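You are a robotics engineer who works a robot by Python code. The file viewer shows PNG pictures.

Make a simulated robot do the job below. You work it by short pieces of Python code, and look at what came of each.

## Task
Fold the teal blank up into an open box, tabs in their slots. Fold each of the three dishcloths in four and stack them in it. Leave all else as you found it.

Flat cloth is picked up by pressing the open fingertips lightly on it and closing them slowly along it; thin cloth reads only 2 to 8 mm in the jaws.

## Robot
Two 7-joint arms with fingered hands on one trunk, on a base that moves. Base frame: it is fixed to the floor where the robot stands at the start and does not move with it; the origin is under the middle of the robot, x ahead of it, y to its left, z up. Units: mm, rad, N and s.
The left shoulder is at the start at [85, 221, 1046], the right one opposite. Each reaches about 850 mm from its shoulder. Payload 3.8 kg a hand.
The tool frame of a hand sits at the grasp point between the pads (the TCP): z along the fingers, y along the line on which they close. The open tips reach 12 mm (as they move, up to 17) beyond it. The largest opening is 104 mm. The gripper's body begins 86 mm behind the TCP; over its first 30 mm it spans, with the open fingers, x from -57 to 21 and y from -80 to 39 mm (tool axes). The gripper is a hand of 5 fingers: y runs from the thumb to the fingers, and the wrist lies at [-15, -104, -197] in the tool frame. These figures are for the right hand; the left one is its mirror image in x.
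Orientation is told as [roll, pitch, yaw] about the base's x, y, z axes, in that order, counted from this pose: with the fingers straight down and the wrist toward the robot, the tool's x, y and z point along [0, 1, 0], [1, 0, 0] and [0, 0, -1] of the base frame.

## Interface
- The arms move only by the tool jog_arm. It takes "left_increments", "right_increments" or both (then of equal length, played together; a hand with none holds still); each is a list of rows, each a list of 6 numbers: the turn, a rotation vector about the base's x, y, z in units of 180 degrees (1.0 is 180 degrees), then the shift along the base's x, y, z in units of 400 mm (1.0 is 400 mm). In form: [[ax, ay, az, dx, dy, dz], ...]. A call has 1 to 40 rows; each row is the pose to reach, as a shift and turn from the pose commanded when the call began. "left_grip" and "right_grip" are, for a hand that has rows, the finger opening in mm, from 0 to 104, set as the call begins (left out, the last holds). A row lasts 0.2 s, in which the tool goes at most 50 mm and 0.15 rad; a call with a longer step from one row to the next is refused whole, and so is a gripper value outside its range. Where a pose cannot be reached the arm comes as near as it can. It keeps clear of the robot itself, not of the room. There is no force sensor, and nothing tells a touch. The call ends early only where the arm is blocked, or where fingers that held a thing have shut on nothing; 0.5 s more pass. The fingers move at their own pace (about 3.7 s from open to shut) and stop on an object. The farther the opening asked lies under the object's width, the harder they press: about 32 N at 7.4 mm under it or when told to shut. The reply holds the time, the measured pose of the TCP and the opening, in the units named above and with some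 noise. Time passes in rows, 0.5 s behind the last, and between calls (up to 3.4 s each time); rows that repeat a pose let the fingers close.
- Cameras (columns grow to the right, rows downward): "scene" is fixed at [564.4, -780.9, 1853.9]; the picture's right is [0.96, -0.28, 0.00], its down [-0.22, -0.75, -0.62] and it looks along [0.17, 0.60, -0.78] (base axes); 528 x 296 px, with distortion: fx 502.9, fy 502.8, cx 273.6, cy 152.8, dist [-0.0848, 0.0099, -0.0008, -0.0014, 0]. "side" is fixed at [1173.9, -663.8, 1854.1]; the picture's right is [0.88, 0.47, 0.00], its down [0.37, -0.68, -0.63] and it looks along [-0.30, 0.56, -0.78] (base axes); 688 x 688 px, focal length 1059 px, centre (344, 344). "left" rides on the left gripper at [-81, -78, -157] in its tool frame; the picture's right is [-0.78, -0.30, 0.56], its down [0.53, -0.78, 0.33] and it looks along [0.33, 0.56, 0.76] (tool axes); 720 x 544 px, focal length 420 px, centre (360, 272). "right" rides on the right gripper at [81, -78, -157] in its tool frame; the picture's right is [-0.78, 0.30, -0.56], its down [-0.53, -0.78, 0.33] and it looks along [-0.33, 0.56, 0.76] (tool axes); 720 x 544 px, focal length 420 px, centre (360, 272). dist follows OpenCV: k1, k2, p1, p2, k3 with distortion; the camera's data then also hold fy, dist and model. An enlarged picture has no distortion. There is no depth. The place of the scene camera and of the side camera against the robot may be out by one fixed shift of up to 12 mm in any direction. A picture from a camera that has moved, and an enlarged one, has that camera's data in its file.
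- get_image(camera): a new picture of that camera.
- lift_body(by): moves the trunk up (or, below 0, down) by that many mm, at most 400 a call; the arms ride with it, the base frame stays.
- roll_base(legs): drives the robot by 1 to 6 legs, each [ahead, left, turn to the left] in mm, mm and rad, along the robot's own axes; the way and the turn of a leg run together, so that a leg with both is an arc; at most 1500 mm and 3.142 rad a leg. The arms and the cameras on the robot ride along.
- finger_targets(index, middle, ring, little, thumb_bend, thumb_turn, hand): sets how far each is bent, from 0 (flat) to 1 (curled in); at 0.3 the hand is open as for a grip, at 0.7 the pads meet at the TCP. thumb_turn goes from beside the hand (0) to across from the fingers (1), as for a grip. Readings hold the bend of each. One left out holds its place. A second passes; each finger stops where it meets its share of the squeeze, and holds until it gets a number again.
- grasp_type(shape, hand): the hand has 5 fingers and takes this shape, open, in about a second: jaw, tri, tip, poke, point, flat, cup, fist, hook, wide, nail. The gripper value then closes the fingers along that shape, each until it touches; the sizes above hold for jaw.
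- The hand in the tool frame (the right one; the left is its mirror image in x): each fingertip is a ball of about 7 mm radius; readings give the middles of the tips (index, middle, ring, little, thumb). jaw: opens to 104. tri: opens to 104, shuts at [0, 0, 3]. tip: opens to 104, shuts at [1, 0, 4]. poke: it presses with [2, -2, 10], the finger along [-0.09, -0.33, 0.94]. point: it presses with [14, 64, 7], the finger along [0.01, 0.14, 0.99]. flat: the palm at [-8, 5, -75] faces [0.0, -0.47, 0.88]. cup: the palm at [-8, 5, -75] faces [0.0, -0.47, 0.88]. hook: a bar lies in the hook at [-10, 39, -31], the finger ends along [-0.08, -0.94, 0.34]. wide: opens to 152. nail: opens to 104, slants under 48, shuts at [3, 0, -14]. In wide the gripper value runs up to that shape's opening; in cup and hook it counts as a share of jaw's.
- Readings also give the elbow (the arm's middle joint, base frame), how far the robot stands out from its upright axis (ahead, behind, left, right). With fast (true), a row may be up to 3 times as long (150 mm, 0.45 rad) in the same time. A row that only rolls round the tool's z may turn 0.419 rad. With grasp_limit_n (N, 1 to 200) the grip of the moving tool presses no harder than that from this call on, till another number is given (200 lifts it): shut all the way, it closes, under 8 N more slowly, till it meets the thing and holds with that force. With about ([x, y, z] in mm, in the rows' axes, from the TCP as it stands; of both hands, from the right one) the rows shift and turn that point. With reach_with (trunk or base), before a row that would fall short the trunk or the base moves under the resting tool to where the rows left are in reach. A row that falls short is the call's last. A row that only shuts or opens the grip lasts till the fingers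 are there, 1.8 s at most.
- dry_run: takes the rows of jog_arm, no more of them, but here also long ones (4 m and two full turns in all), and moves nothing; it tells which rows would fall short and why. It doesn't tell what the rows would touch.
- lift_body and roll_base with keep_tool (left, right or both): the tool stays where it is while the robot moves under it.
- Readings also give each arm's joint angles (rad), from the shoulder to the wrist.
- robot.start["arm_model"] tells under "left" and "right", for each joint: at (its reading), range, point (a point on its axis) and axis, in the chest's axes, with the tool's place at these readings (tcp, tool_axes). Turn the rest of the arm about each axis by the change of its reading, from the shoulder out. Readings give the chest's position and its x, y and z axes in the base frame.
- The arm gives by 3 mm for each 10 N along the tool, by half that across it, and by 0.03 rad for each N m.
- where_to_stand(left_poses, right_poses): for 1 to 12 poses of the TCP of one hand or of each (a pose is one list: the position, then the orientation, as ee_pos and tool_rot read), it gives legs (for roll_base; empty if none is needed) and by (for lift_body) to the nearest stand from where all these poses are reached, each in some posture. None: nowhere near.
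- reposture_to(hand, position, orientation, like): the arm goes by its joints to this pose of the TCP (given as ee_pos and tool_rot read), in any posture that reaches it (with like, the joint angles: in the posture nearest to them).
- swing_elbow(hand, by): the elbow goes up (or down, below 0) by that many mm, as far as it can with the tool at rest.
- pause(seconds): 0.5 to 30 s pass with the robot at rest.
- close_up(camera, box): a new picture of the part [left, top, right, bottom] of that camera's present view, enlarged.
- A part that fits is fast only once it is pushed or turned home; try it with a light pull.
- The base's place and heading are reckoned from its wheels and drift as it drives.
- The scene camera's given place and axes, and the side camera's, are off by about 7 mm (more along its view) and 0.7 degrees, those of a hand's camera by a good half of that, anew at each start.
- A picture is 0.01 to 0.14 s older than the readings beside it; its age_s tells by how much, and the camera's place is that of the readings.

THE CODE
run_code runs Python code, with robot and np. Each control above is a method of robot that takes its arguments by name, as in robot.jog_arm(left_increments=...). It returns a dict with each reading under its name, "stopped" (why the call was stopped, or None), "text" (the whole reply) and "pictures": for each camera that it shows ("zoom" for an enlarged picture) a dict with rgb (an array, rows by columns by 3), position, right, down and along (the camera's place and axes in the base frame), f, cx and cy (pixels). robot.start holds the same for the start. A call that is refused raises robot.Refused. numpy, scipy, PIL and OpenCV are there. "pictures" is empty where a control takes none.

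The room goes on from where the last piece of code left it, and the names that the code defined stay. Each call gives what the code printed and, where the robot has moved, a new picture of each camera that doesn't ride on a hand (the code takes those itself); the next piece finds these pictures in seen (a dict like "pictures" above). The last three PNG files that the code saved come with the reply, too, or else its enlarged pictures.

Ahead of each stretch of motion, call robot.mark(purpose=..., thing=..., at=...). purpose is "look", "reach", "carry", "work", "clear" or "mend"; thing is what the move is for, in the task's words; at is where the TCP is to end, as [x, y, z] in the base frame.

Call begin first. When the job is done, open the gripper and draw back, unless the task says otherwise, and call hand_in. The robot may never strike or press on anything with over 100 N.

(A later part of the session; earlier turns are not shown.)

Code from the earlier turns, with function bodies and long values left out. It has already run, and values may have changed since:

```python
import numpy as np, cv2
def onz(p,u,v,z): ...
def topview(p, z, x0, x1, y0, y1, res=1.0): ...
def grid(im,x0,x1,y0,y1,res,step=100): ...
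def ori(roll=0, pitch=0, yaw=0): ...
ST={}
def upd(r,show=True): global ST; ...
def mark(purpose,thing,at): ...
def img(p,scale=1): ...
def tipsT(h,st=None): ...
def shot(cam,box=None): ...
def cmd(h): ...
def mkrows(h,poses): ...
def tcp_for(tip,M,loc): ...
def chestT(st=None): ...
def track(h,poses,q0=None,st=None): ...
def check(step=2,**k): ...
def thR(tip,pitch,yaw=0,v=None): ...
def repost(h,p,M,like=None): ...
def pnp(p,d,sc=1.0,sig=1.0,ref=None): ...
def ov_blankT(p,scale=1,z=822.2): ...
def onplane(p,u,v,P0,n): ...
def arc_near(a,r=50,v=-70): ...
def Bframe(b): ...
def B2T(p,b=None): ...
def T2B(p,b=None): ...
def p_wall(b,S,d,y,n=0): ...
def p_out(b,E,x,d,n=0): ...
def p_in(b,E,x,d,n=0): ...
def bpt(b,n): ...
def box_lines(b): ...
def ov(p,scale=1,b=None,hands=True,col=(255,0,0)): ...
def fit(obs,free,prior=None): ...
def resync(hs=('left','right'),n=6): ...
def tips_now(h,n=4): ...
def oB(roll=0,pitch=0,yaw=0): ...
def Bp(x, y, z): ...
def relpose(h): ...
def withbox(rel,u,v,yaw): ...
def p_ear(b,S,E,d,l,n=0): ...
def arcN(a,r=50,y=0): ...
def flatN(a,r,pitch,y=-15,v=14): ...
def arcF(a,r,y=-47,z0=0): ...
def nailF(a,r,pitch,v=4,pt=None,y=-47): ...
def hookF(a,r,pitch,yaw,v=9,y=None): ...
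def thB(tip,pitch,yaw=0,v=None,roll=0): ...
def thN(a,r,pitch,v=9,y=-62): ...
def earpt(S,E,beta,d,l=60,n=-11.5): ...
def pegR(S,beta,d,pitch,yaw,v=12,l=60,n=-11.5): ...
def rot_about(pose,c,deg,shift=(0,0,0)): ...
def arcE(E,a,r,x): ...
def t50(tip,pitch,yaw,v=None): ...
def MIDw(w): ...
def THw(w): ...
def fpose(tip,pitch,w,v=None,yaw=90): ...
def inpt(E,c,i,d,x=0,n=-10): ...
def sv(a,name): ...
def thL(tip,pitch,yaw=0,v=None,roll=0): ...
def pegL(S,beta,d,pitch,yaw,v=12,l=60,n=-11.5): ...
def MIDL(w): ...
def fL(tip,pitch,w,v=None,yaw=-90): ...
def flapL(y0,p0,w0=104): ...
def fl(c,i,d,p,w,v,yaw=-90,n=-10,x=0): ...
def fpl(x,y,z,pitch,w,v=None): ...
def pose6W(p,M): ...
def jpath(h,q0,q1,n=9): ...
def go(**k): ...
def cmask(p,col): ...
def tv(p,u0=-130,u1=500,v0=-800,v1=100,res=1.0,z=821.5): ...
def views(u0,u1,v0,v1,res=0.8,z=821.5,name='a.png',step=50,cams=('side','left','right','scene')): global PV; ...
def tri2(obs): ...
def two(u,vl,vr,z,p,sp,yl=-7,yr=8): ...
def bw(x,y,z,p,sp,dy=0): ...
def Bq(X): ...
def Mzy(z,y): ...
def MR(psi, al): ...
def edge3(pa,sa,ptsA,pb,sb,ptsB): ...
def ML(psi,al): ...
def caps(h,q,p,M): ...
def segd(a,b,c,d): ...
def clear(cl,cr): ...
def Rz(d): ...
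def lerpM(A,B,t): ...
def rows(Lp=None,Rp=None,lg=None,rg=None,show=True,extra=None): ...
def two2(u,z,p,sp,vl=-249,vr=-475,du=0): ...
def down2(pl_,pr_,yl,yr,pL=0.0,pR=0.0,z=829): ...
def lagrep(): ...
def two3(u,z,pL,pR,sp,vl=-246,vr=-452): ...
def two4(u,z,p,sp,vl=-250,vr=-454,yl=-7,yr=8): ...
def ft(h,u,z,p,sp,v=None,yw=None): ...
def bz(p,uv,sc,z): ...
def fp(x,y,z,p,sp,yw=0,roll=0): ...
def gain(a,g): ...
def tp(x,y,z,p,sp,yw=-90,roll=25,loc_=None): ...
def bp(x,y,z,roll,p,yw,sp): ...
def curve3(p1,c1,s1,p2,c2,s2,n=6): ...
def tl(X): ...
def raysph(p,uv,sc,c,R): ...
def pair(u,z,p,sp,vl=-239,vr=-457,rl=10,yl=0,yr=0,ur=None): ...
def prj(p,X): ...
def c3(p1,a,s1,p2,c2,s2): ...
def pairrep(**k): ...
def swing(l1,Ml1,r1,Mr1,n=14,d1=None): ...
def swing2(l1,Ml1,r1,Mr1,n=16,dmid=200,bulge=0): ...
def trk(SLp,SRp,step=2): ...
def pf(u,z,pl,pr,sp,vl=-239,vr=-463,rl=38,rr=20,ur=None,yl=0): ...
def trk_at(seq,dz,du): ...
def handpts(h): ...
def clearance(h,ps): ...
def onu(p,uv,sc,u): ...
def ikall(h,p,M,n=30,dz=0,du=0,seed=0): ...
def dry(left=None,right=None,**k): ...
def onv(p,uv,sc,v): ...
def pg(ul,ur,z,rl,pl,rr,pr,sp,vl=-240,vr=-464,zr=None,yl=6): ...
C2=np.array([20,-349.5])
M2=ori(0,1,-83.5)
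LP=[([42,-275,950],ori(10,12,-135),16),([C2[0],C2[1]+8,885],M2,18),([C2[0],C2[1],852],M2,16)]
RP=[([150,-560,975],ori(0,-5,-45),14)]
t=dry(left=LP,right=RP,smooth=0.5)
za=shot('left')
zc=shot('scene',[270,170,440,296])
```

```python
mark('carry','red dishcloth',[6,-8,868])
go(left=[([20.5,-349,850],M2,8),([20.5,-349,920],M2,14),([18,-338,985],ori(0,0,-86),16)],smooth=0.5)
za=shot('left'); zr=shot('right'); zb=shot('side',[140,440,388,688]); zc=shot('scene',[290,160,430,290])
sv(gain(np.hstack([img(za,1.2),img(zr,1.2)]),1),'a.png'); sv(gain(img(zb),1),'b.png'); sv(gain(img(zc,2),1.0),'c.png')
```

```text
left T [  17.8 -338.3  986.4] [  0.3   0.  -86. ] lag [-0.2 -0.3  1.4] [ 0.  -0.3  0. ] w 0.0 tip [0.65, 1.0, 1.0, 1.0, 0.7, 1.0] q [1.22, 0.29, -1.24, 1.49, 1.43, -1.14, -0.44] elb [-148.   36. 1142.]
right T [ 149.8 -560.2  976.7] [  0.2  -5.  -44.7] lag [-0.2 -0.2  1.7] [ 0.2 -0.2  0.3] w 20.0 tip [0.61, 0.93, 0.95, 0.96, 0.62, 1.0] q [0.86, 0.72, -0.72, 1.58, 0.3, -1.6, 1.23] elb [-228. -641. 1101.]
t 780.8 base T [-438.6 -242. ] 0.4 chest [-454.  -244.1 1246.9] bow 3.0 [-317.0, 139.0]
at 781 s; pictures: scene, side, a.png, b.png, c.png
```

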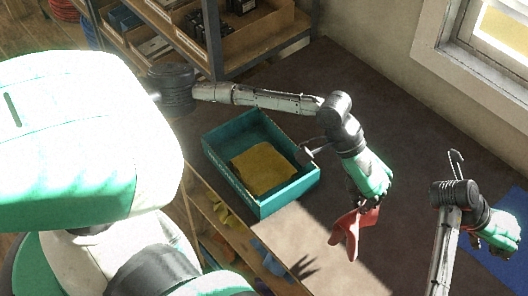

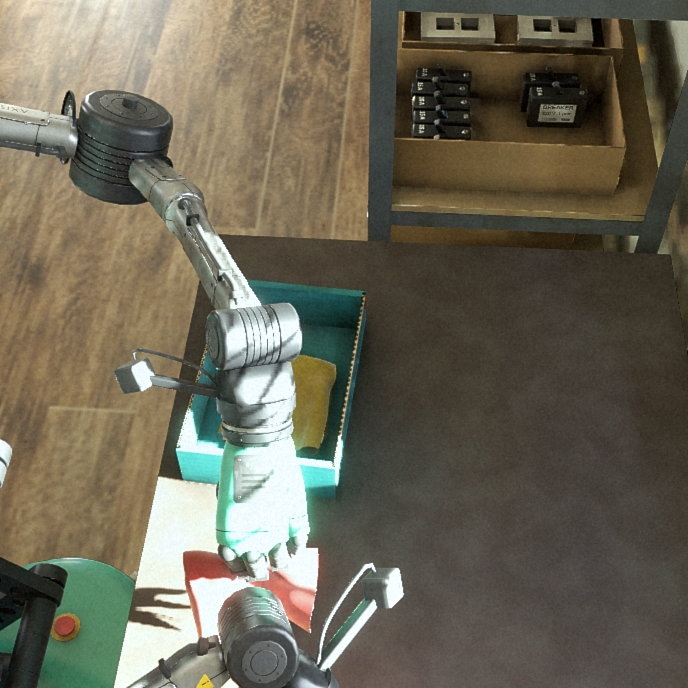

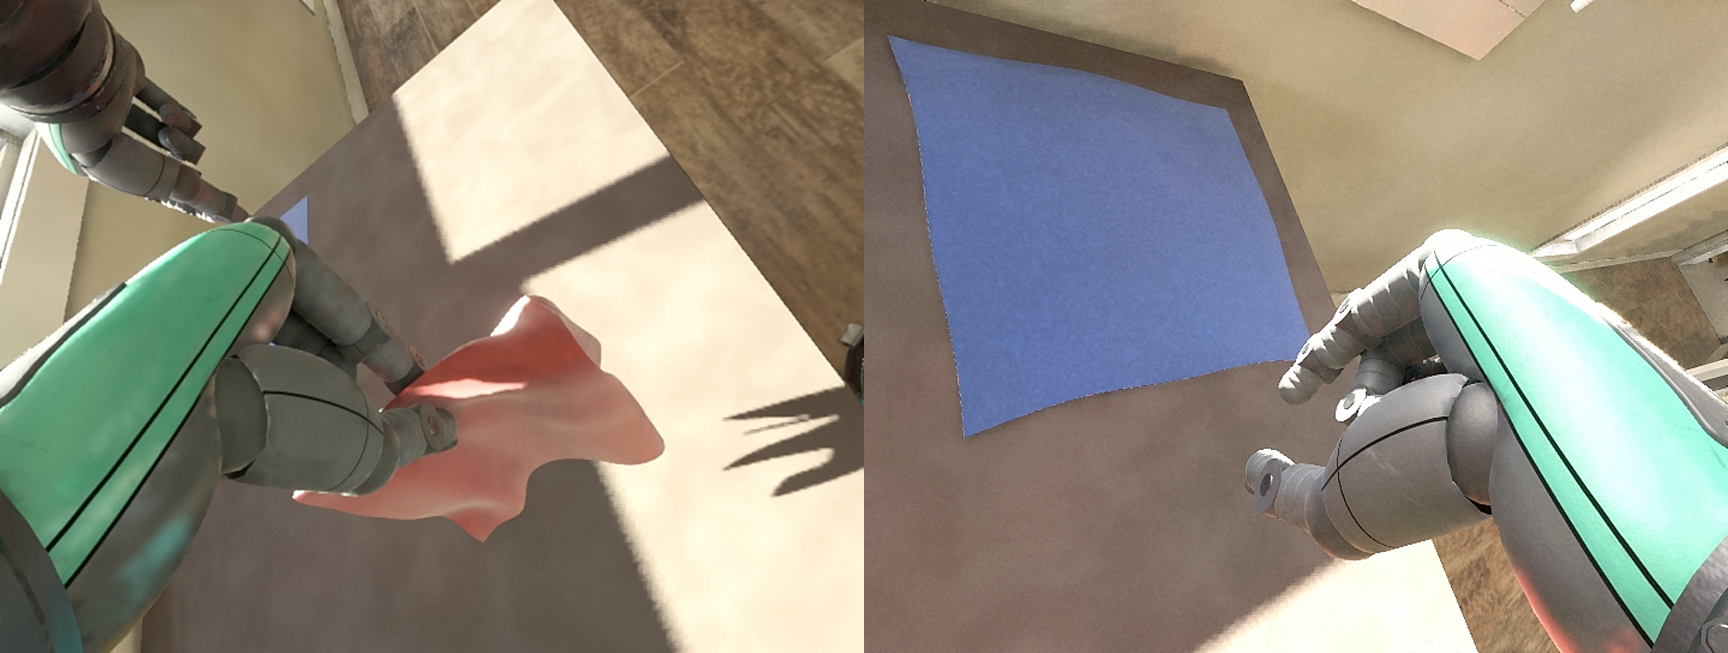

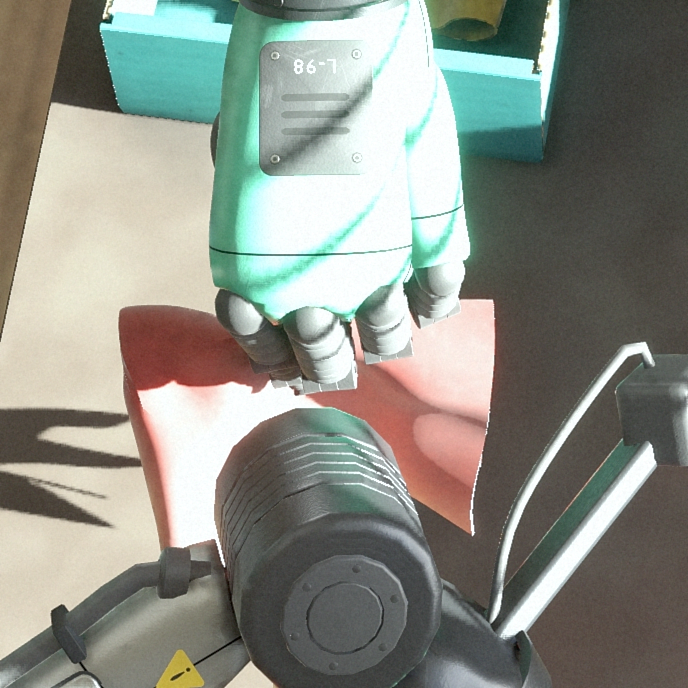

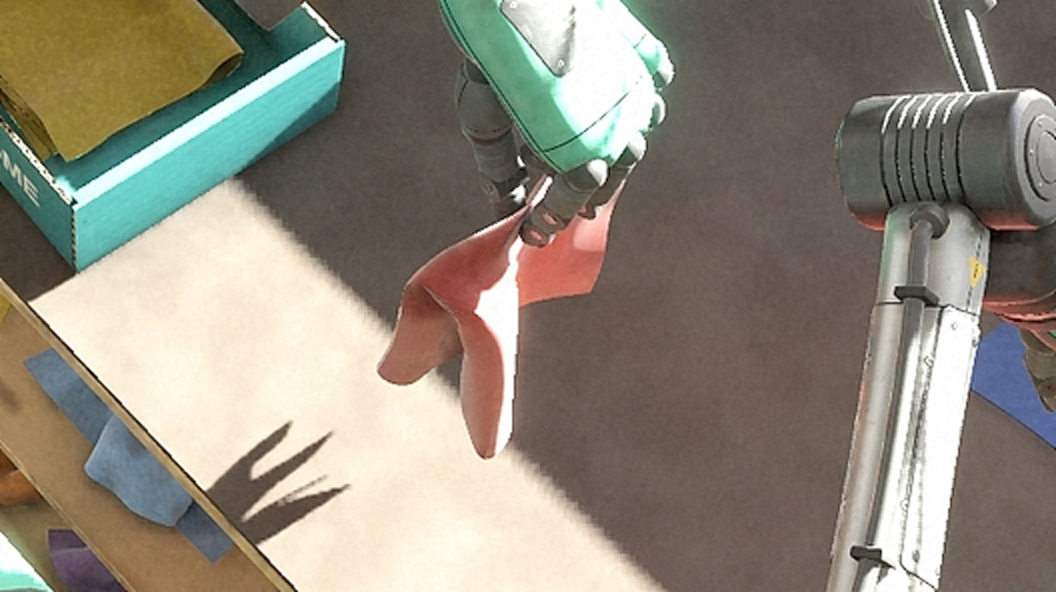

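```python
LP=[([8,-285,1020],ori(0,-3,-91),18),bw(0,-190,1020,-6,18),bw(0,-172,988,-10,14),bw(0,-125,976,-15,16),bw(0,-75,949,-18,15)]
print(dry(left=LP+[bw(0,-35,915,-20,14),bw(0,0,888,-22,12),bw(0,26,871,-22,9)],smooth=0.5)[:2])
go(left=LP,smooth=0.5)
za=shot('left'); zb=shot('side',[150,320,380,550]); zc=shot('scene',[215,115,345,230])
sv(gain(img(za,1.3),1),'a.png'); sv(gain(img(zb),1),'b.png'); sv(gain(img(zc,2),1.0),'c.png')
```

```text
(28, 'every row is in reach')
left T [  -0.9 -108.4  949.5] [  0.2 -18.1 -93.7] lag [-0.3  0.2  0.5] [-0.1 -0.2  0.3] w 0.0 tip [0.65, 1.0, 1.0, 1.0, 0.7, 1.0] q [0.82, 0.91, -0.92, 1.64, 2.01, -1.17, -1.26] elb [-267.  195. 1116.]
right T [ 149.7 -559.8  976.8] [  0.2  -5.  -44.7] lag [-0.3  0.2  1.8] [ 0.2 -0.2  0.3] w 20.0 tip [0.61, 0.93, 0.95, 0.96, 0.62, 1.0] q [0.86, 0.72, -0.72, 1.58, 0.3, -1.6, 1.23] elb [-228. -641. 1100.]
t 785.5 base T [-438.6 -242. ] 0.4 chest [-454.  -243.8 1246.8] bow 3.0 [-317.0, 139.0]
at 786 s; pictures: scene, side, a.png, b.png, c.png
```

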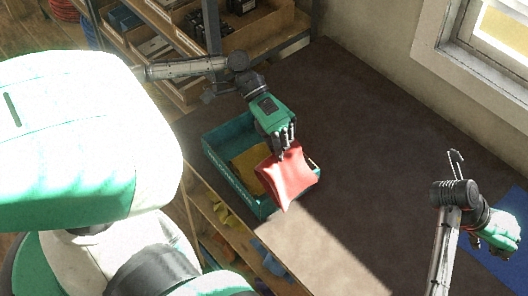

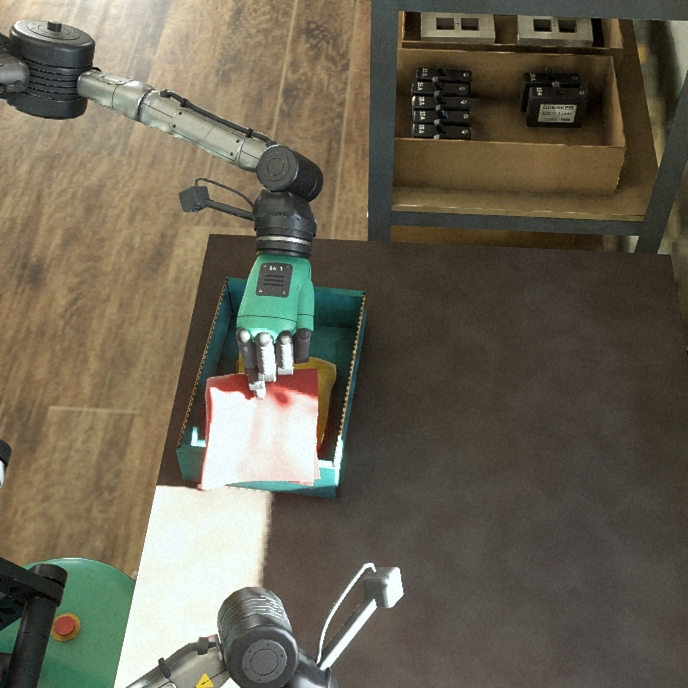

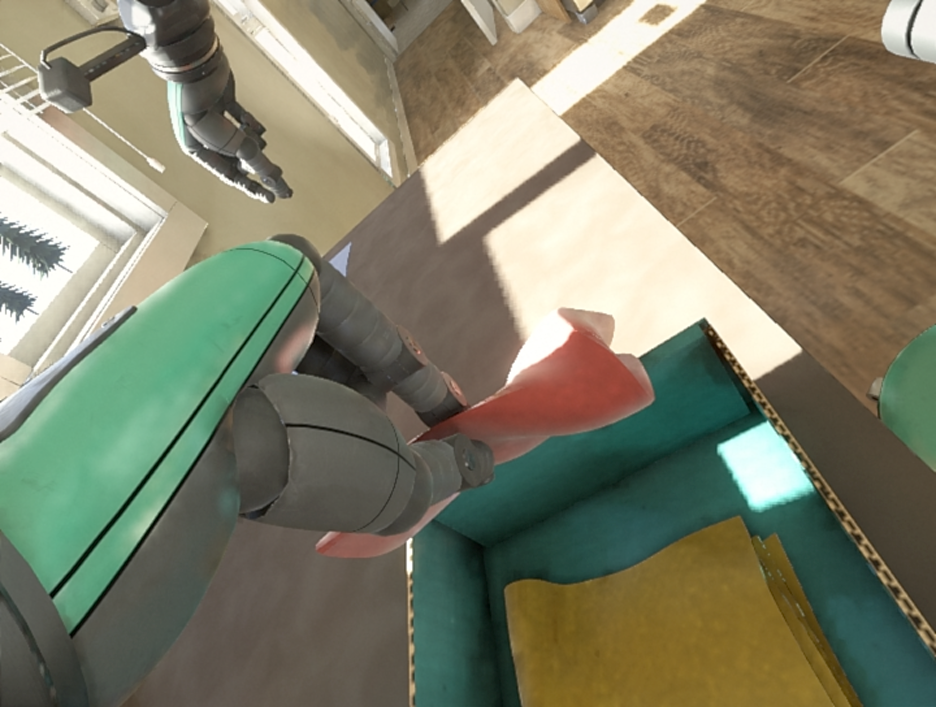

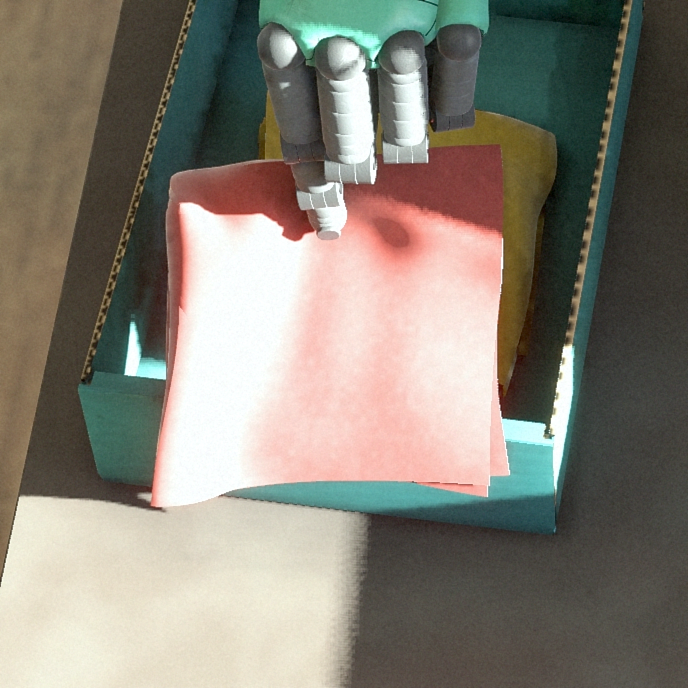

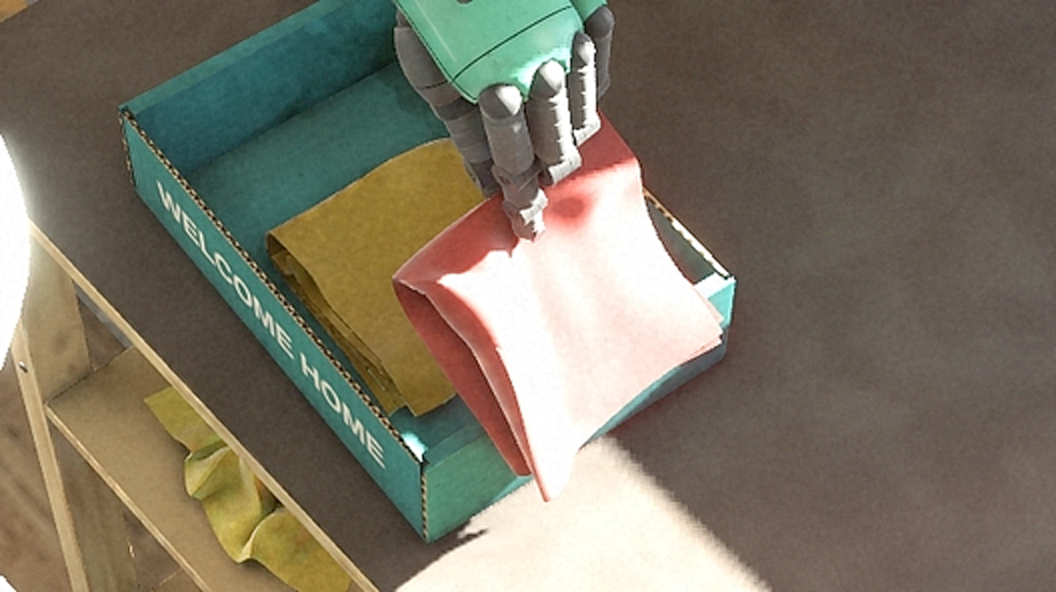

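```python
go(left=[bw(1,-35,915,-20,14),bw(2,0,888,-22,12),bw(2,26,871,-22,9)],smooth=0.5)
lagrep()
za=shot('left'); zb=shot('side',[170,300,370,500]); zc=shot('scene',[215,115,325,210])
sv(gain(img(za,1.3),1),'a.png'); sv(gain(img(zb),1),'b.png'); sv(gain(img(zc,2),1.0),'c.png')
```

```text
left T [  8.4  -7.9 871.8] [  0.  -22.  -93.6] lag [0.  0.1 0.8] [-0.   0.   0.4] w 0.0 tip [0.65, 1.0, 1.0, 1.0, 0.7, 1.0] q [0.71, 0.9, -0.87, 1.26, 2.16, -1.33, -1.69] elb [-281.  194. 1100.]
right T [ 149.9 -560.   976.7] [  0.2  -5.  -44.7] lag [-0.1  0.   1.7] [ 0.2 -0.2  0.3] w 20.0 tip [0.61, 0.93, 0.95, 0.96, 0.62, 1.0] q [0.86, 0.72, -0.72, 1.58, 0.3, -1.6, 1.23] elb [-228. -641. 1101.]
t 788.2 base T [-438.6 -242. ] 0.4 chest [-453.8 -244.  1246.8] bow 3.0 [-317.0, 139.0]
left lag z 0.8 tool rot [-0.   0.1 -0.3] tips z [870.2 926.2 866.7]
right lag z 1.7 tool rot [ 0.   0.2 -0.3] tips z [ 974.2 1023.1  972.5]
at 788 s; pictures: scene, side, a.png, b.png, c.png
```

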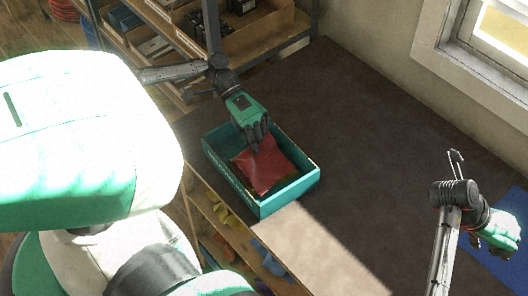

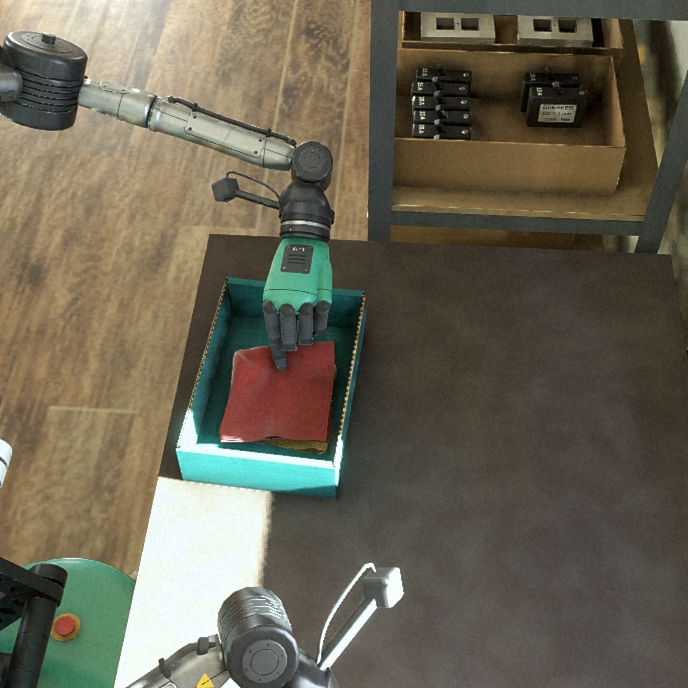

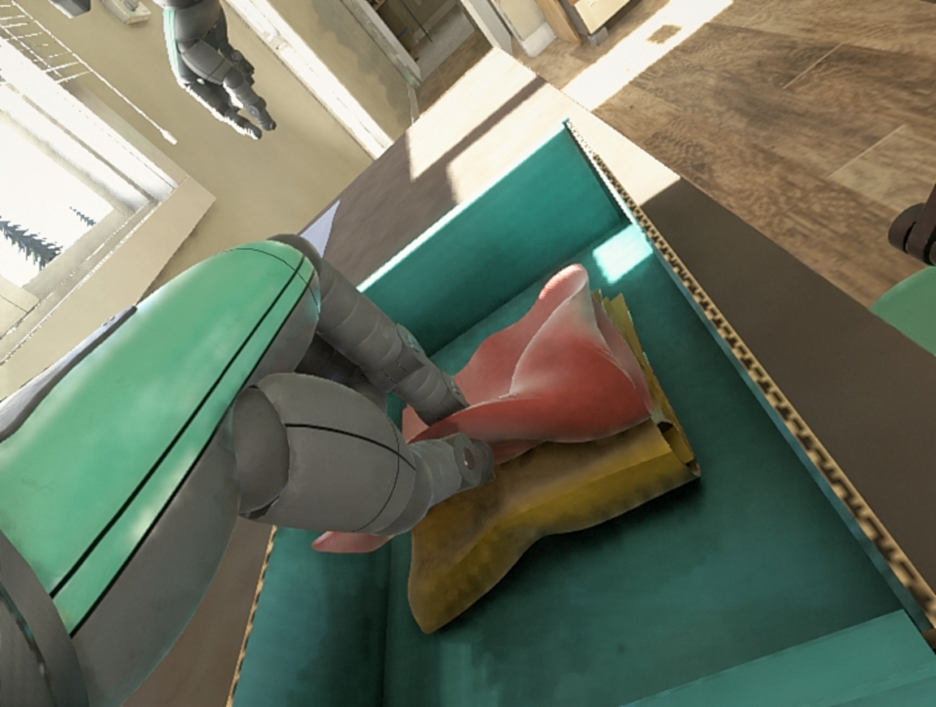

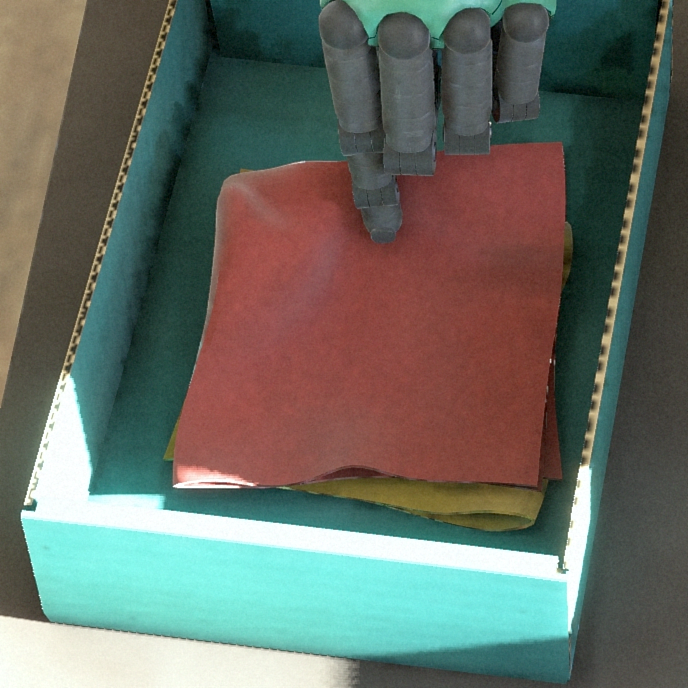

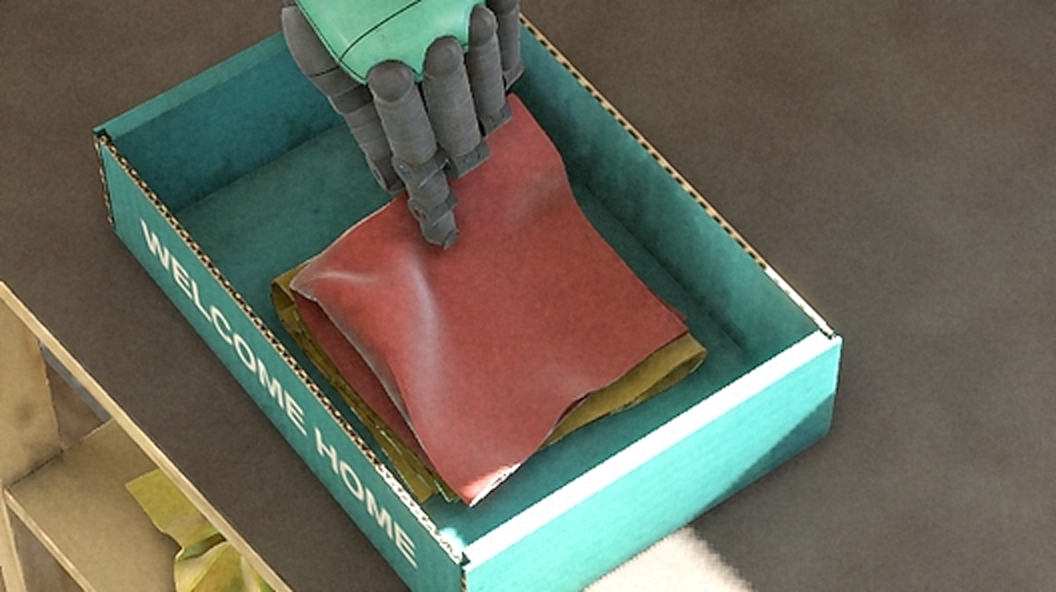

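```python
mark('clear','red dishcloth',B2T(np.array([0,30,0.]))+np.array([0,0,985]))
try: go(left=[bw(2,29,866,-20,1.2),bw(2,32,868,-17,1.5),bw(2,41,884,-12,7),bw(2,47,910,-8,14),bw(-10,30,985,-4,25)],lg=34,smooth=0.4)
except Exception as e: print(e)
za=shot('left'); zb=shot('side',[170,300,370,500]); zc=shot('scene',[215,115,325,210])
sv(gain(img(za,1.3),1),'a.png'); sv(gain(img(zb),1),'b.png'); sv(gain(img(zc,2),1.0),'c.png')
```

```text
left T [ -3.9  -3.  985.8] [  0.1  -4.1 -93.7] lag [-0.5  0.2  0.8] [-0.1 -0.1  0.2] w 36.5 tip [0.56, 0.93, 0.95, 0.96, 0.56, 1.0] q [0.93, 1.09, -0.9, 1.68, 1.94, -1.37, -1.22] elb [-287.  226. 1160.]
right T [ 149.7 -560.   976.6] [  0.2  -5.  -44.7] lag [-0.3 -0.   1.6] [ 0.2 -0.2  0.3] w 20.0 tip [0.61, 0.93, 0.95, 0.96, 0.62, 1.0] q [0.86, 0.72, -0.72, 1.58, 0.3, -1.6, 1.23] elb [-228. -641. 1101.]
t 791.7 base T [-438.7 -242.1] 0.4 chest [-454.1 -244.1 1247.4] bow 3.0 [-317.0, 139.0]
at 792 s; pictures: scene, side, a.png, b.png, c.png
```

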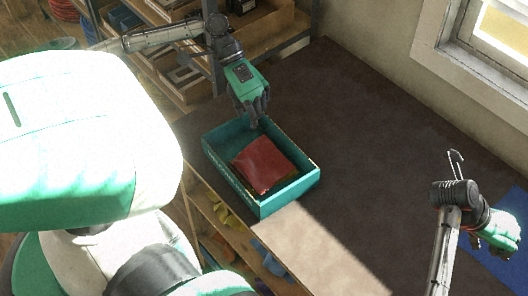

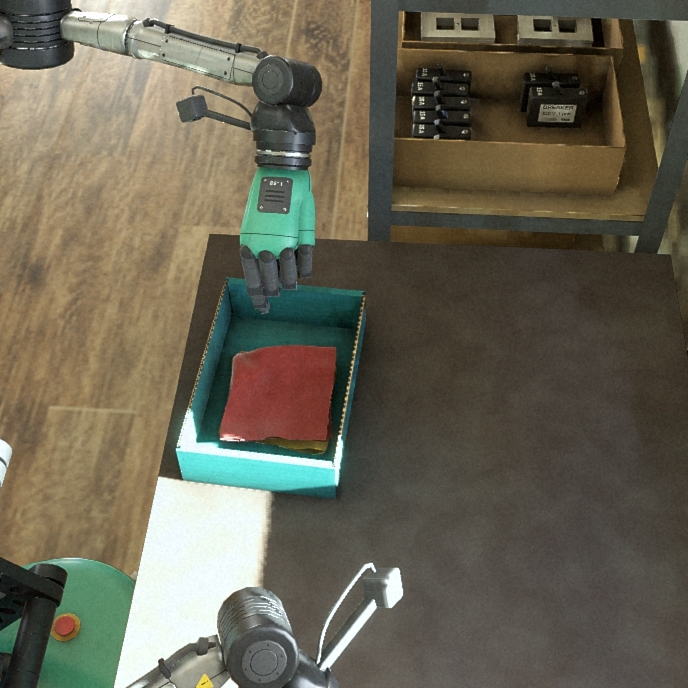

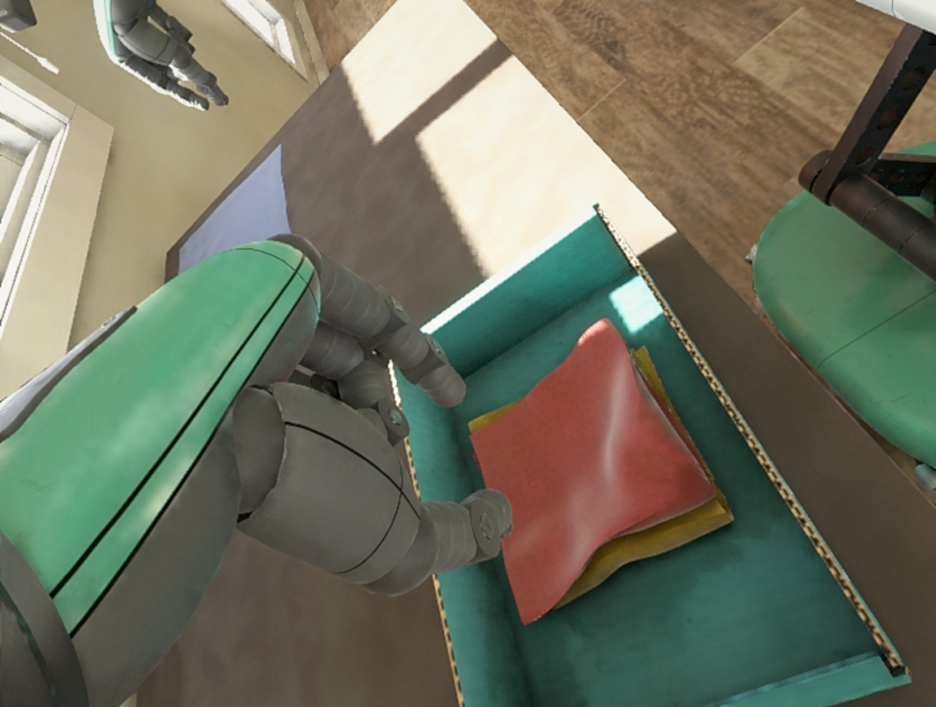

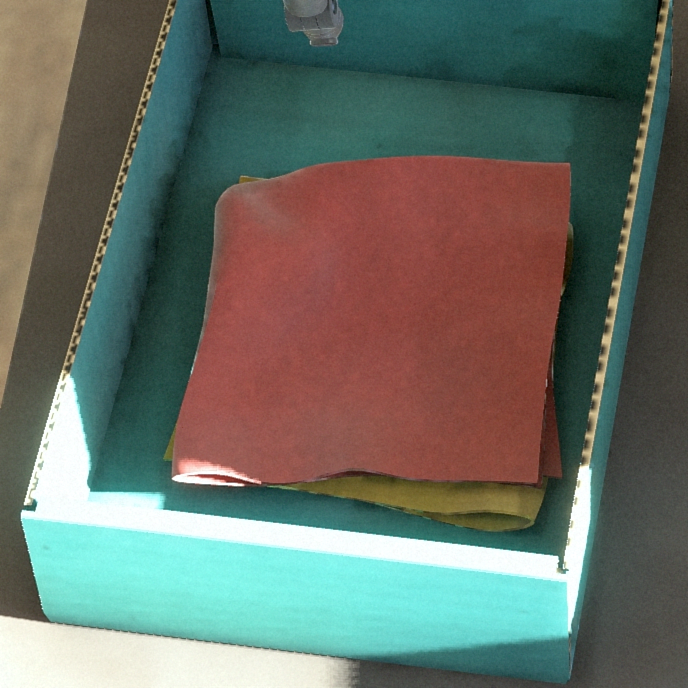

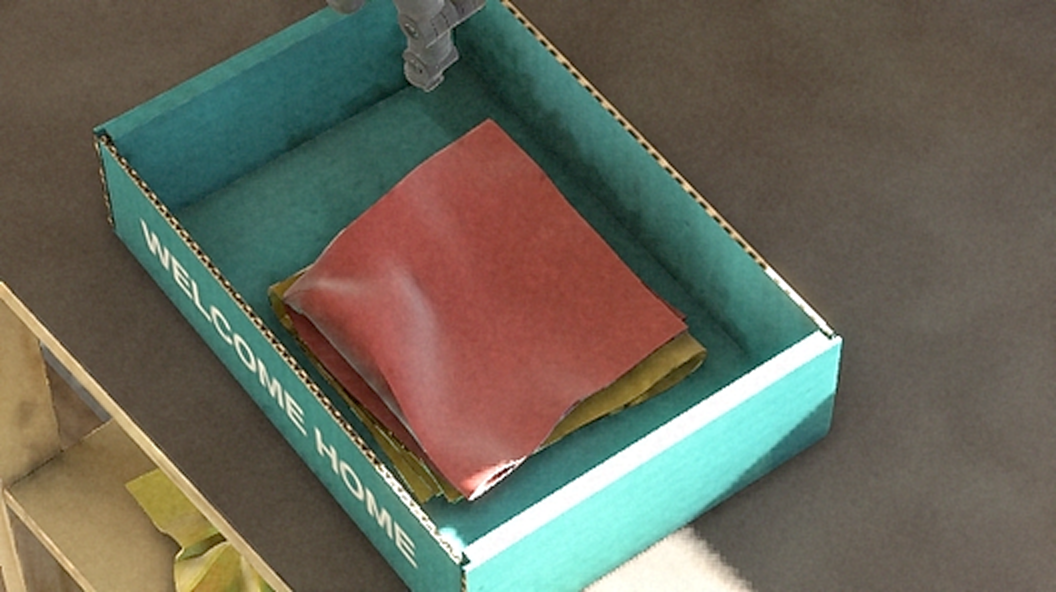

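```python
for a,b in [((570,163),(490,119)),((225,192),(285,300)),((174,478),(472,497)),((540,483),(686,330))]:
    X,e=tri2([(zb,a,1),(zc,b,2)]); print(T2B(X).round(1),X[2],e)
zr=shot('right'); zs=shot('scene')
im=np.hstack([grid(topview(zr,821.5,150,510,-800,-440,0.5),150,510,-800,-440,0.5,50),grid(topview(zs,821.5,150,510,-800,-440,0.5),150,510,-800,-440,0.5,50)]); sv(im,'a.png')
for a in [(965-864,436),(888-864,36),(1227-864,108),(1310-864,362)]: print(onz(zr,a[0]/1.2,a[1]/1.2,821.5).round(1))
```

```text
[58.6 62.7 30. ] 852.2 [0.0, 0.0]
[-61.   37.3  26.4] 848.6 [0.2, 0.2]
[-54.4 -81.6  22.6] 844.8 [0.2, 0.2]
[ 65.7 -61.3  11.6] 833.8 [0.4, 0.4]
[ 207.5 -484.7  821.5]
[ 468.3 -494.7  821.5]
[ 460.  -750.9  821.5]
[ 198.8 -727.   821.5]
at 792 s; pictures: a.png
```

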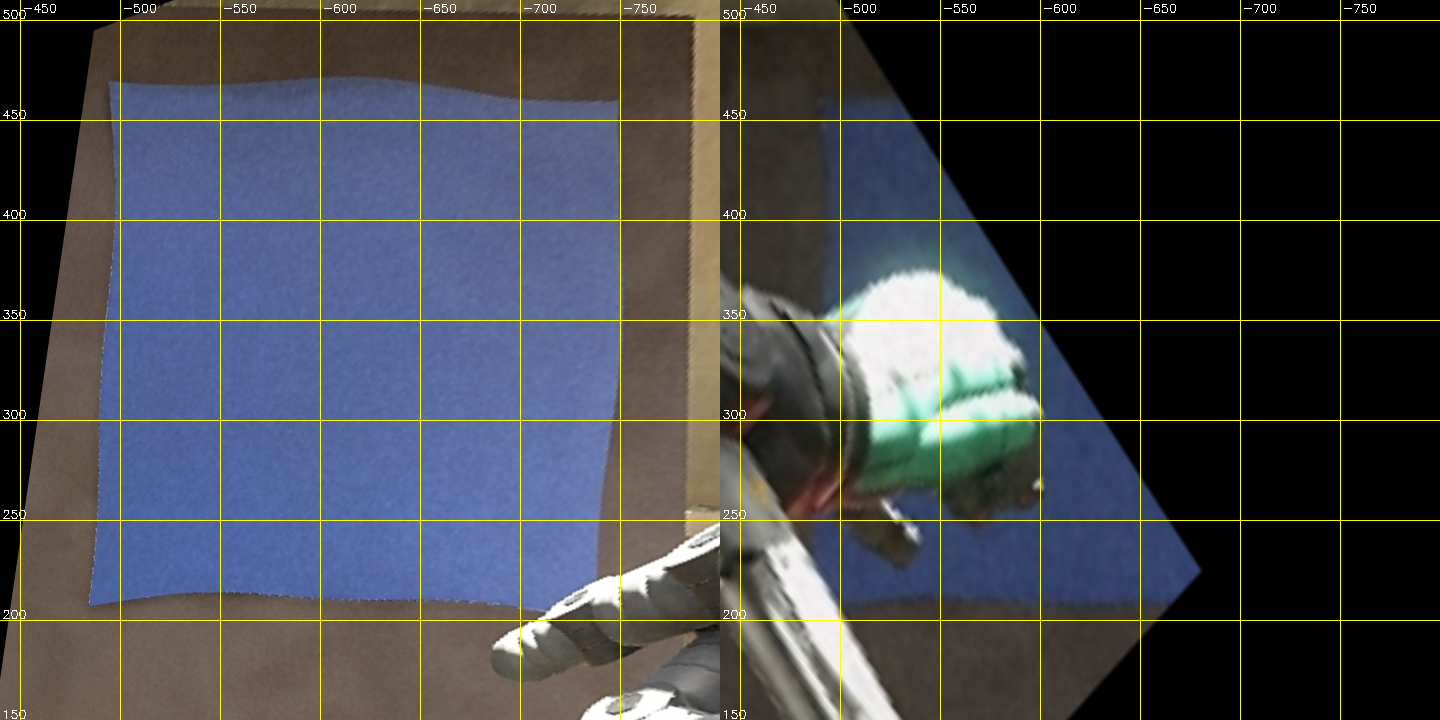

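```python
mark('reach','blue dishcloth near edge',[232,-612,830])
r=robot.finger_targets(index=0.22,thumb_bend=0.22,hand='right'); upd(r,True); print(np.round(ST['right_fingertips'],1))
```

```text
left T [ -3.9  -3.4 985.6] [  0.   -4.2 -93.7] lag [-0.6 -0.2  0.6] [-0.2  0.   0.2] w 36.5 tip [0.56, 0.93, 0.95, 0.96, 0.56, 1.0] q [0.93, 1.09, -0.9, 1.68, 1.94, -1.37, -1.22] elb [-287.  226. 1160.]
right T [ 149.7 -560.   976.7] [  0.2  -5.  -44.7] lag [-0.3 -0.   1.7] [ 0.2 -0.2  0.3] w 120.0 fingers [0.22, 0.93, 0.95, 0.96, 0.27, 1.0] q [0.86, 0.72, -0.72, 1.58, 0.3, -1.6, 1.23] elb [-228. -641. 1101.]
t 792.9 base T [-438.6 -242. ] 0.4 chest [-454.1 -244.  1247.4] bow 3.0 [-317.0, 139.0]
[[  7.   69.6  -2.5]
 [ -9.2  -3.1 -47.2]
 [-24.8  -6.7 -54.9]
 [-37.   -8.1 -61.8]
 [ -6.9 -64.4  -0.8]]
at 793 s; pictures: scene, side
```

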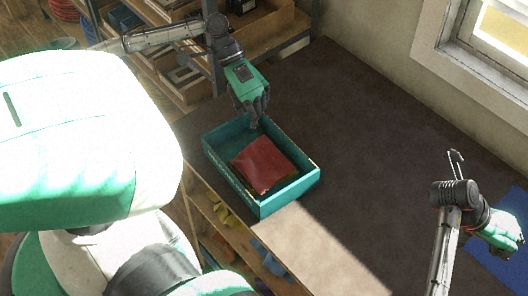

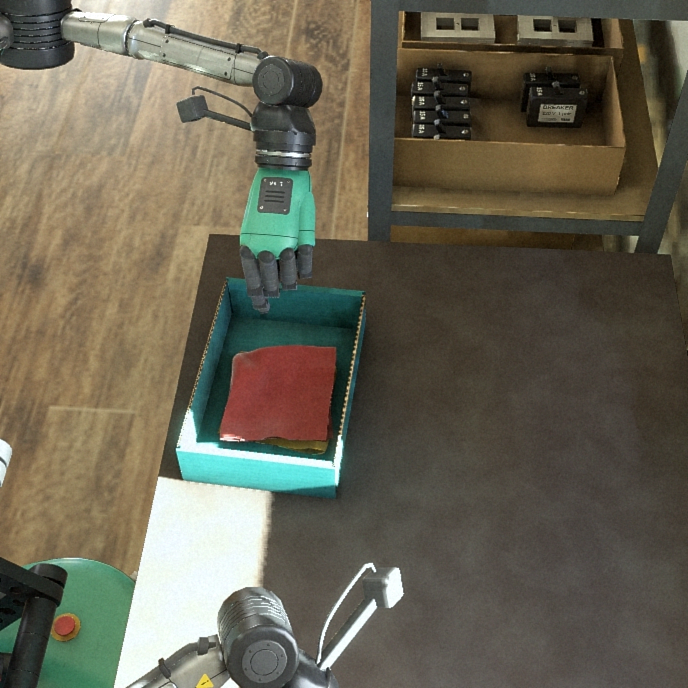

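```python
def cpose(pos,lean,yaw,h='right',tips=None):
    F=np.array(tips if tips is not None else ST[h+'_fingertips'],float); I,T=F[0],F[4]; y=(I-T)/np.linalg.norm(I-T); z=np.array([0,0,1.]); z-=y*(y@z); z/=np.linalg.norm(z); C=np.column_stack([np.cross(y,z),y,z])
    M=ori(lean,0,yaw)@C.T; return np.array(pos,float)-M@((I+T)/2),M
F0=np.array(ST['right_fingertips']).copy(); F0[4]=[-8.5,-69,-3]
RP=[cpose([205,-600,915],18,-80,tips=F0)+(20,),cpose([232,-613,850],25,-92,tips=F0)+(16,)]
RPd=[cpose([232,-613,829],25,-92,tips=F0)+(16,),cpose([70,-610,829],18,-91,tips=F0)+(30,),cpose([-90,-606,829],10,-90,tips=F0)+(30,)]
check(step=3,right=RP+RPd,smooth=0.3); print(dry(right=RP+RPd,smooth=0.3)[:2])
go(right=RP,smooth=0.5)
print(np.round(ST['right_fingertips'],1)); print(tipsT('right').round(1))
zr=shot('right'); sv(img(zr,1.4),'a.png')
```

```text
right
  0 [ 159. -566.  965.] [0.85, 0.69, -0.71, 1.52, 0.26, -1.6, 1.35] err 0.0 elb [-229. -627. 1094.] d 490
  3 [ 187. -586.  934.] [0.86, 0.57, -0.67, 1.29, 0.15, -1.57, 1.65] err 0.0 elb [-213. -598. 1085.] d 531
  6 [ 212. -602.  900.] [0.91, 0.44, -0.64, 1.02, 0.07, -1.49, 1.91] err 0.0 elb [-194. -566. 1086.] d 571
  9 [ 230. -611.  858.] [0.97, 0.32, -0.66, 0.71, -0.01, -1.32, 2.1] err 0.0 elb [-176. -532. 1093.] d 602
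  12 [ 205. -612.  827.] [0.87, 0.36, -0.66, 0.8, -0.02, -1.34, 2.17] err 0.0 elb [-194. -542. 1072.] d 594
  15 [ 117. -611.  827.] [0.59, 0.57, -0.61, 1.34, 0.05, -1.59, 2.19] err 0.0 elb [-264. -601. 1038.] d 523
  18 [  29. -609.  827.] [0.35, 0.74, -0.56, 1.7, 0.12, -1.74, 2.24] err 0.0 elb [-324. -642. 1036.] d 454
  21 [ -59. -607.  826.] [0.12, 0.91, -0.52, 1.98, 0.22, -1.82, 2.34] err 0.0 elb [-375. -680. 1057.] d 390
  22 [ -89. -606.  826.] [0.05, 0.98, -0.51, 2.07, 0.26, -1.83, 2.39] err 0.0 elb [-389. -692. 1070.] d 369
(23, 'every row is in reach')
left T [ -3.7  -3.3 985.5] [  0.   -4.2 -93.7] lag [-0.4 -0.1  0.5] [-0.2  0.   0.2] w 36.5 tip [0.56, 0.93, 0.95, 0.96, 0.56, 1.0] q [0.93, 1.09, -0.89, 1.68, 1.94, -1.37, -1.22] elb [-286.  227. 1159.]
right T [ 234.2 -612.5  848.7] [ 25.2   2.4 -97.6] lag [0.3 0.4 0.9] [-0.1 -0.3  0.2] w 120.2 fingers [0.22, 0.93, 0.95, 0.96, 0.26, 1.0] q [1.01, 0.28, -0.65, 0.6, -0.05, -1.27, 2.14] elb [-165. -527. 1098.]
t 795.5 base T [-438.6 -242. ] 0.4 chest [-453.4 -243.6 1246. ] bow 3.0 [-317.0, 139.0]
[[  7.2  69.4  -2.1]
 [ -9.2  -3.1 -47.2]
 [-24.8  -6.7 -54.9]
 [-37.   -8.1 -61.8]
 [ -6.9 -64.4  -0.8]]
[[ 230.5 -682.1  850.7]
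 [ 206.2 -607.2  887.6]
 [ 189.4 -601.4  888.1]
 [ 175.8 -598.2  889.2]
 [ 236.2 -547.7  849.2]]
at 796 s; pictures: scene, side, a.png
```

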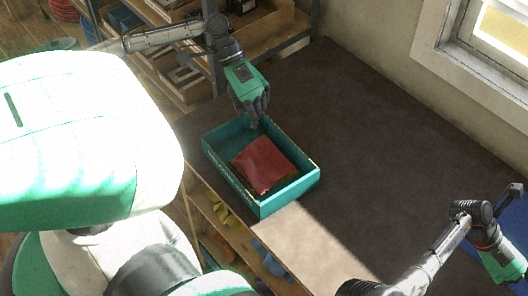

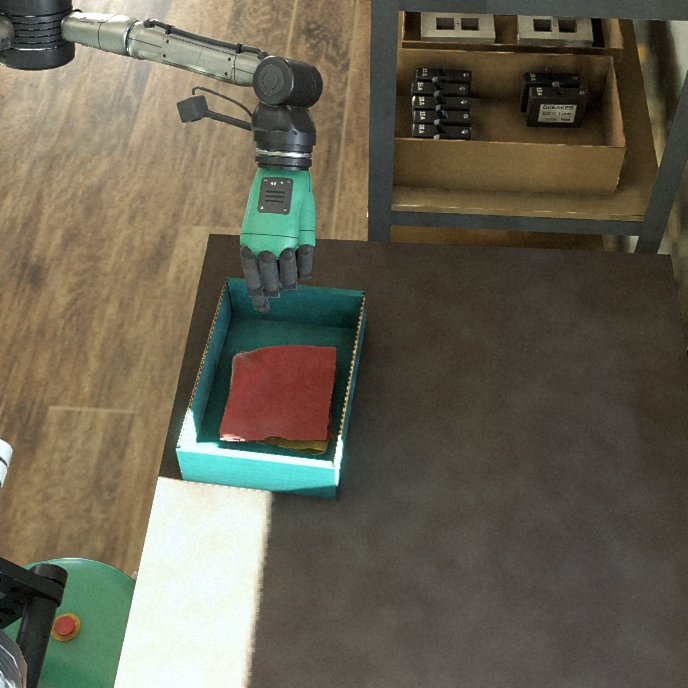

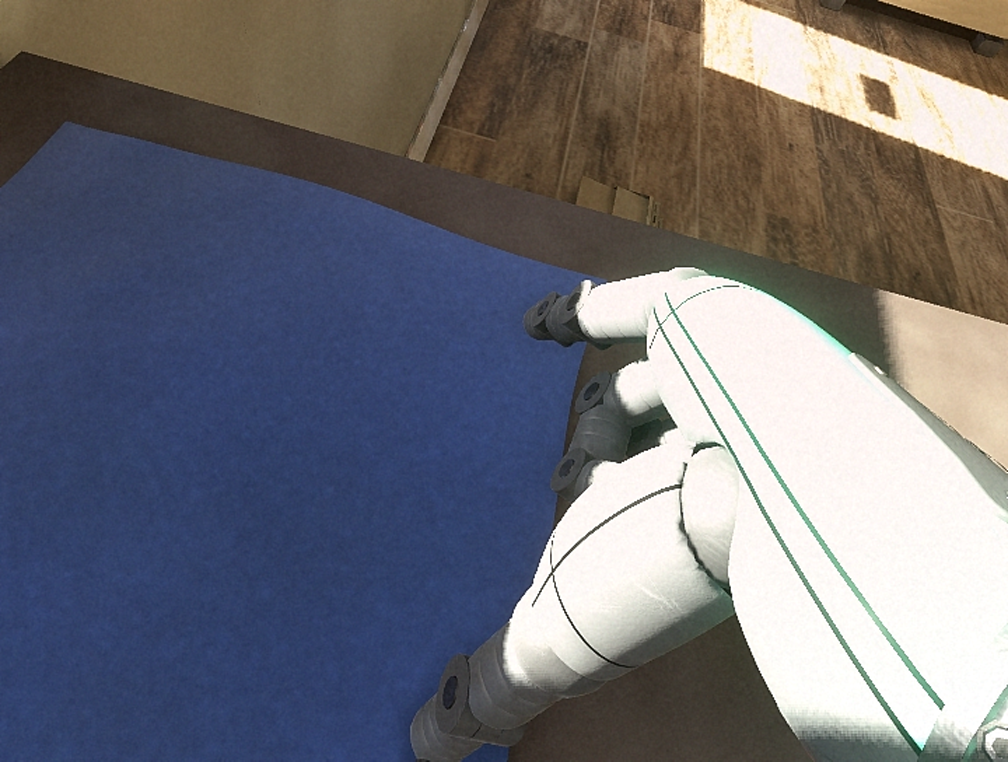

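```python
F0=np.array(ST['right_fingertips']).copy()
go(right=[cpose([232,-613,834],25,-92,tips=F0)+(10,),cpose([232,-613,826],25,-92,tips=F0)+(5,)])
lagrep(); print(tipsT('right')[[0,4]].round(1))
```

```text
left T [ -4.2  -3.2 985.7] [  0.1  -4.2 -93.7] lag [-0.8  0.   0.7] [-0.2 -0.1  0.2] w 36.5 tip [0.56, 0.93, 0.95, 0.96, 0.56, 1.0] q [0.93, 1.09, -0.89, 1.68, 1.94, -1.37, -1.22] elb [-286.  227. 1159.]
right T [ 233.1 -610.1  827. ] [ 25.    3.2 -97.1] lag [0.3 0.4 2.2] [ 0.1 -0.2  0.1] w 120.5 fingers [0.22, 0.93, 0.95, 0.96, 0.25, 1.0] q [1.02, 0.24, -0.65, 0.48, -0.05, -1.18, 2.15] elb [-161. -516. 1101.]
t 796.7 base T [-438.7 -242.1] 0.3 chest [-454.2 -243.7 1246. ] bow 3.0 [-317.0, 139.0]
left lag z 0.7 tool rot [-0.2  0.1 -0.2] tips z [ 983.9 1031.8  981.1]
right lag z 2.2 tool rot [ 0.2  0.2 -0.1] tips z [828.1 866.  828.4]
[[ 230.1 -679.8  828.1]
 [ 234.5 -545.4  828.4]]
at 797 s; pictures: scene, side
```

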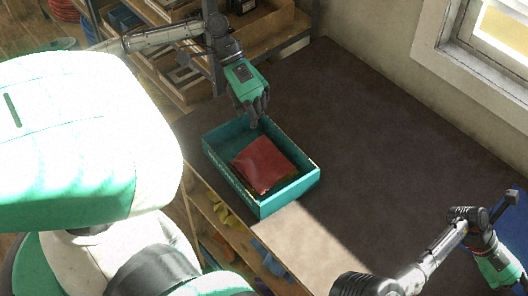

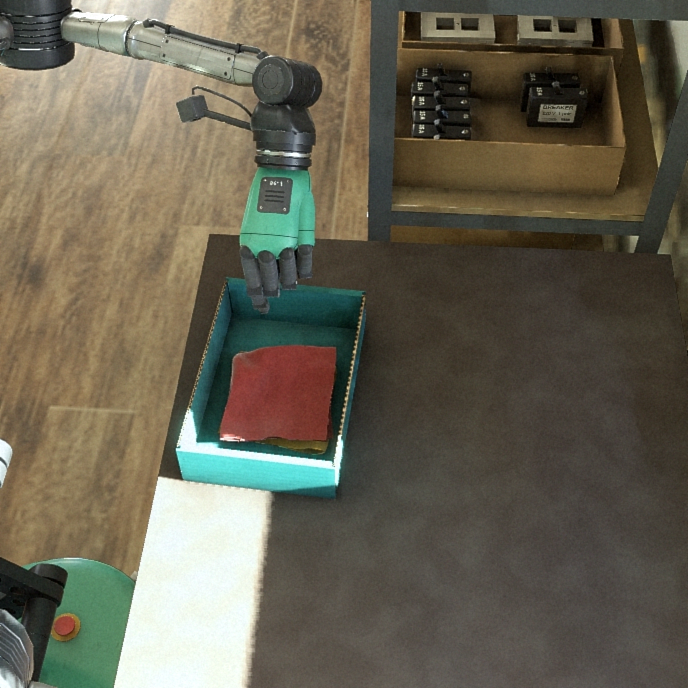

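```python
mark('carry','blue dishcloth',[-90,-606,826])
go(right=[cpose([230,-613,824.5],25,-92,tips=F0)+(4,),cpose([205,-612.5,824.5],24,-92,tips=F0)+(14,),cpose([100,-610,824.5],20,-91,tips=F0)+(26,)],smooth=0.4)
lagrep(); print(tipsT('right')[[0,4]].round(1))
zr=shot('right'); zl=shot('left'); sv(np.hstack([img(zr,1.2),img(zl,1.2)]),'a.png')
```

```text
left T [ -4.6  -3.4 985.7] [  0.1  -4.2 -93.7] lag [-1.3 -0.2  0.7] [-0.2 -0.1  0.2] w 36.5 tip [0.56, 0.93, 0.95, 0.96, 0.56, 1.0] q [0.93, 1.09, -0.89, 1.68, 1.94, -1.37, -1.22] elb [-286.  227. 1159.]
right T [ 100.1 -607.1  826.5] [ 20.3   2.4 -96.4] lag [-0.5  0.4  3.3] [-0.2 -0.4  0. ] w 121.5 fingers [0.22, 0.93, 0.95, 0.96, 0.25, 1.0] q [0.53, 0.6, -0.59, 1.44, 0.05, -1.61, 2.19] elb [-275. -617. 1034.]
t 798.4 base T [-438.6 -242. ] 0.4 chest [-454.8 -243.9 1246.2] bow 3.0 [-317.0, 139.0]
left lag z 0.7 tool rot [-0.2  0.1 -0.2] tips z [ 983.9 1031.8  981.1]
right lag z 3.3 tool rot [-0.1  0.4 -0.1] tips z [829.  867.7 829.2]
[[  99.8 -677.   829. ]
 [ 101.3 -541.2  829.2]]
at 798 s; pictures: scene, side, a.png
```

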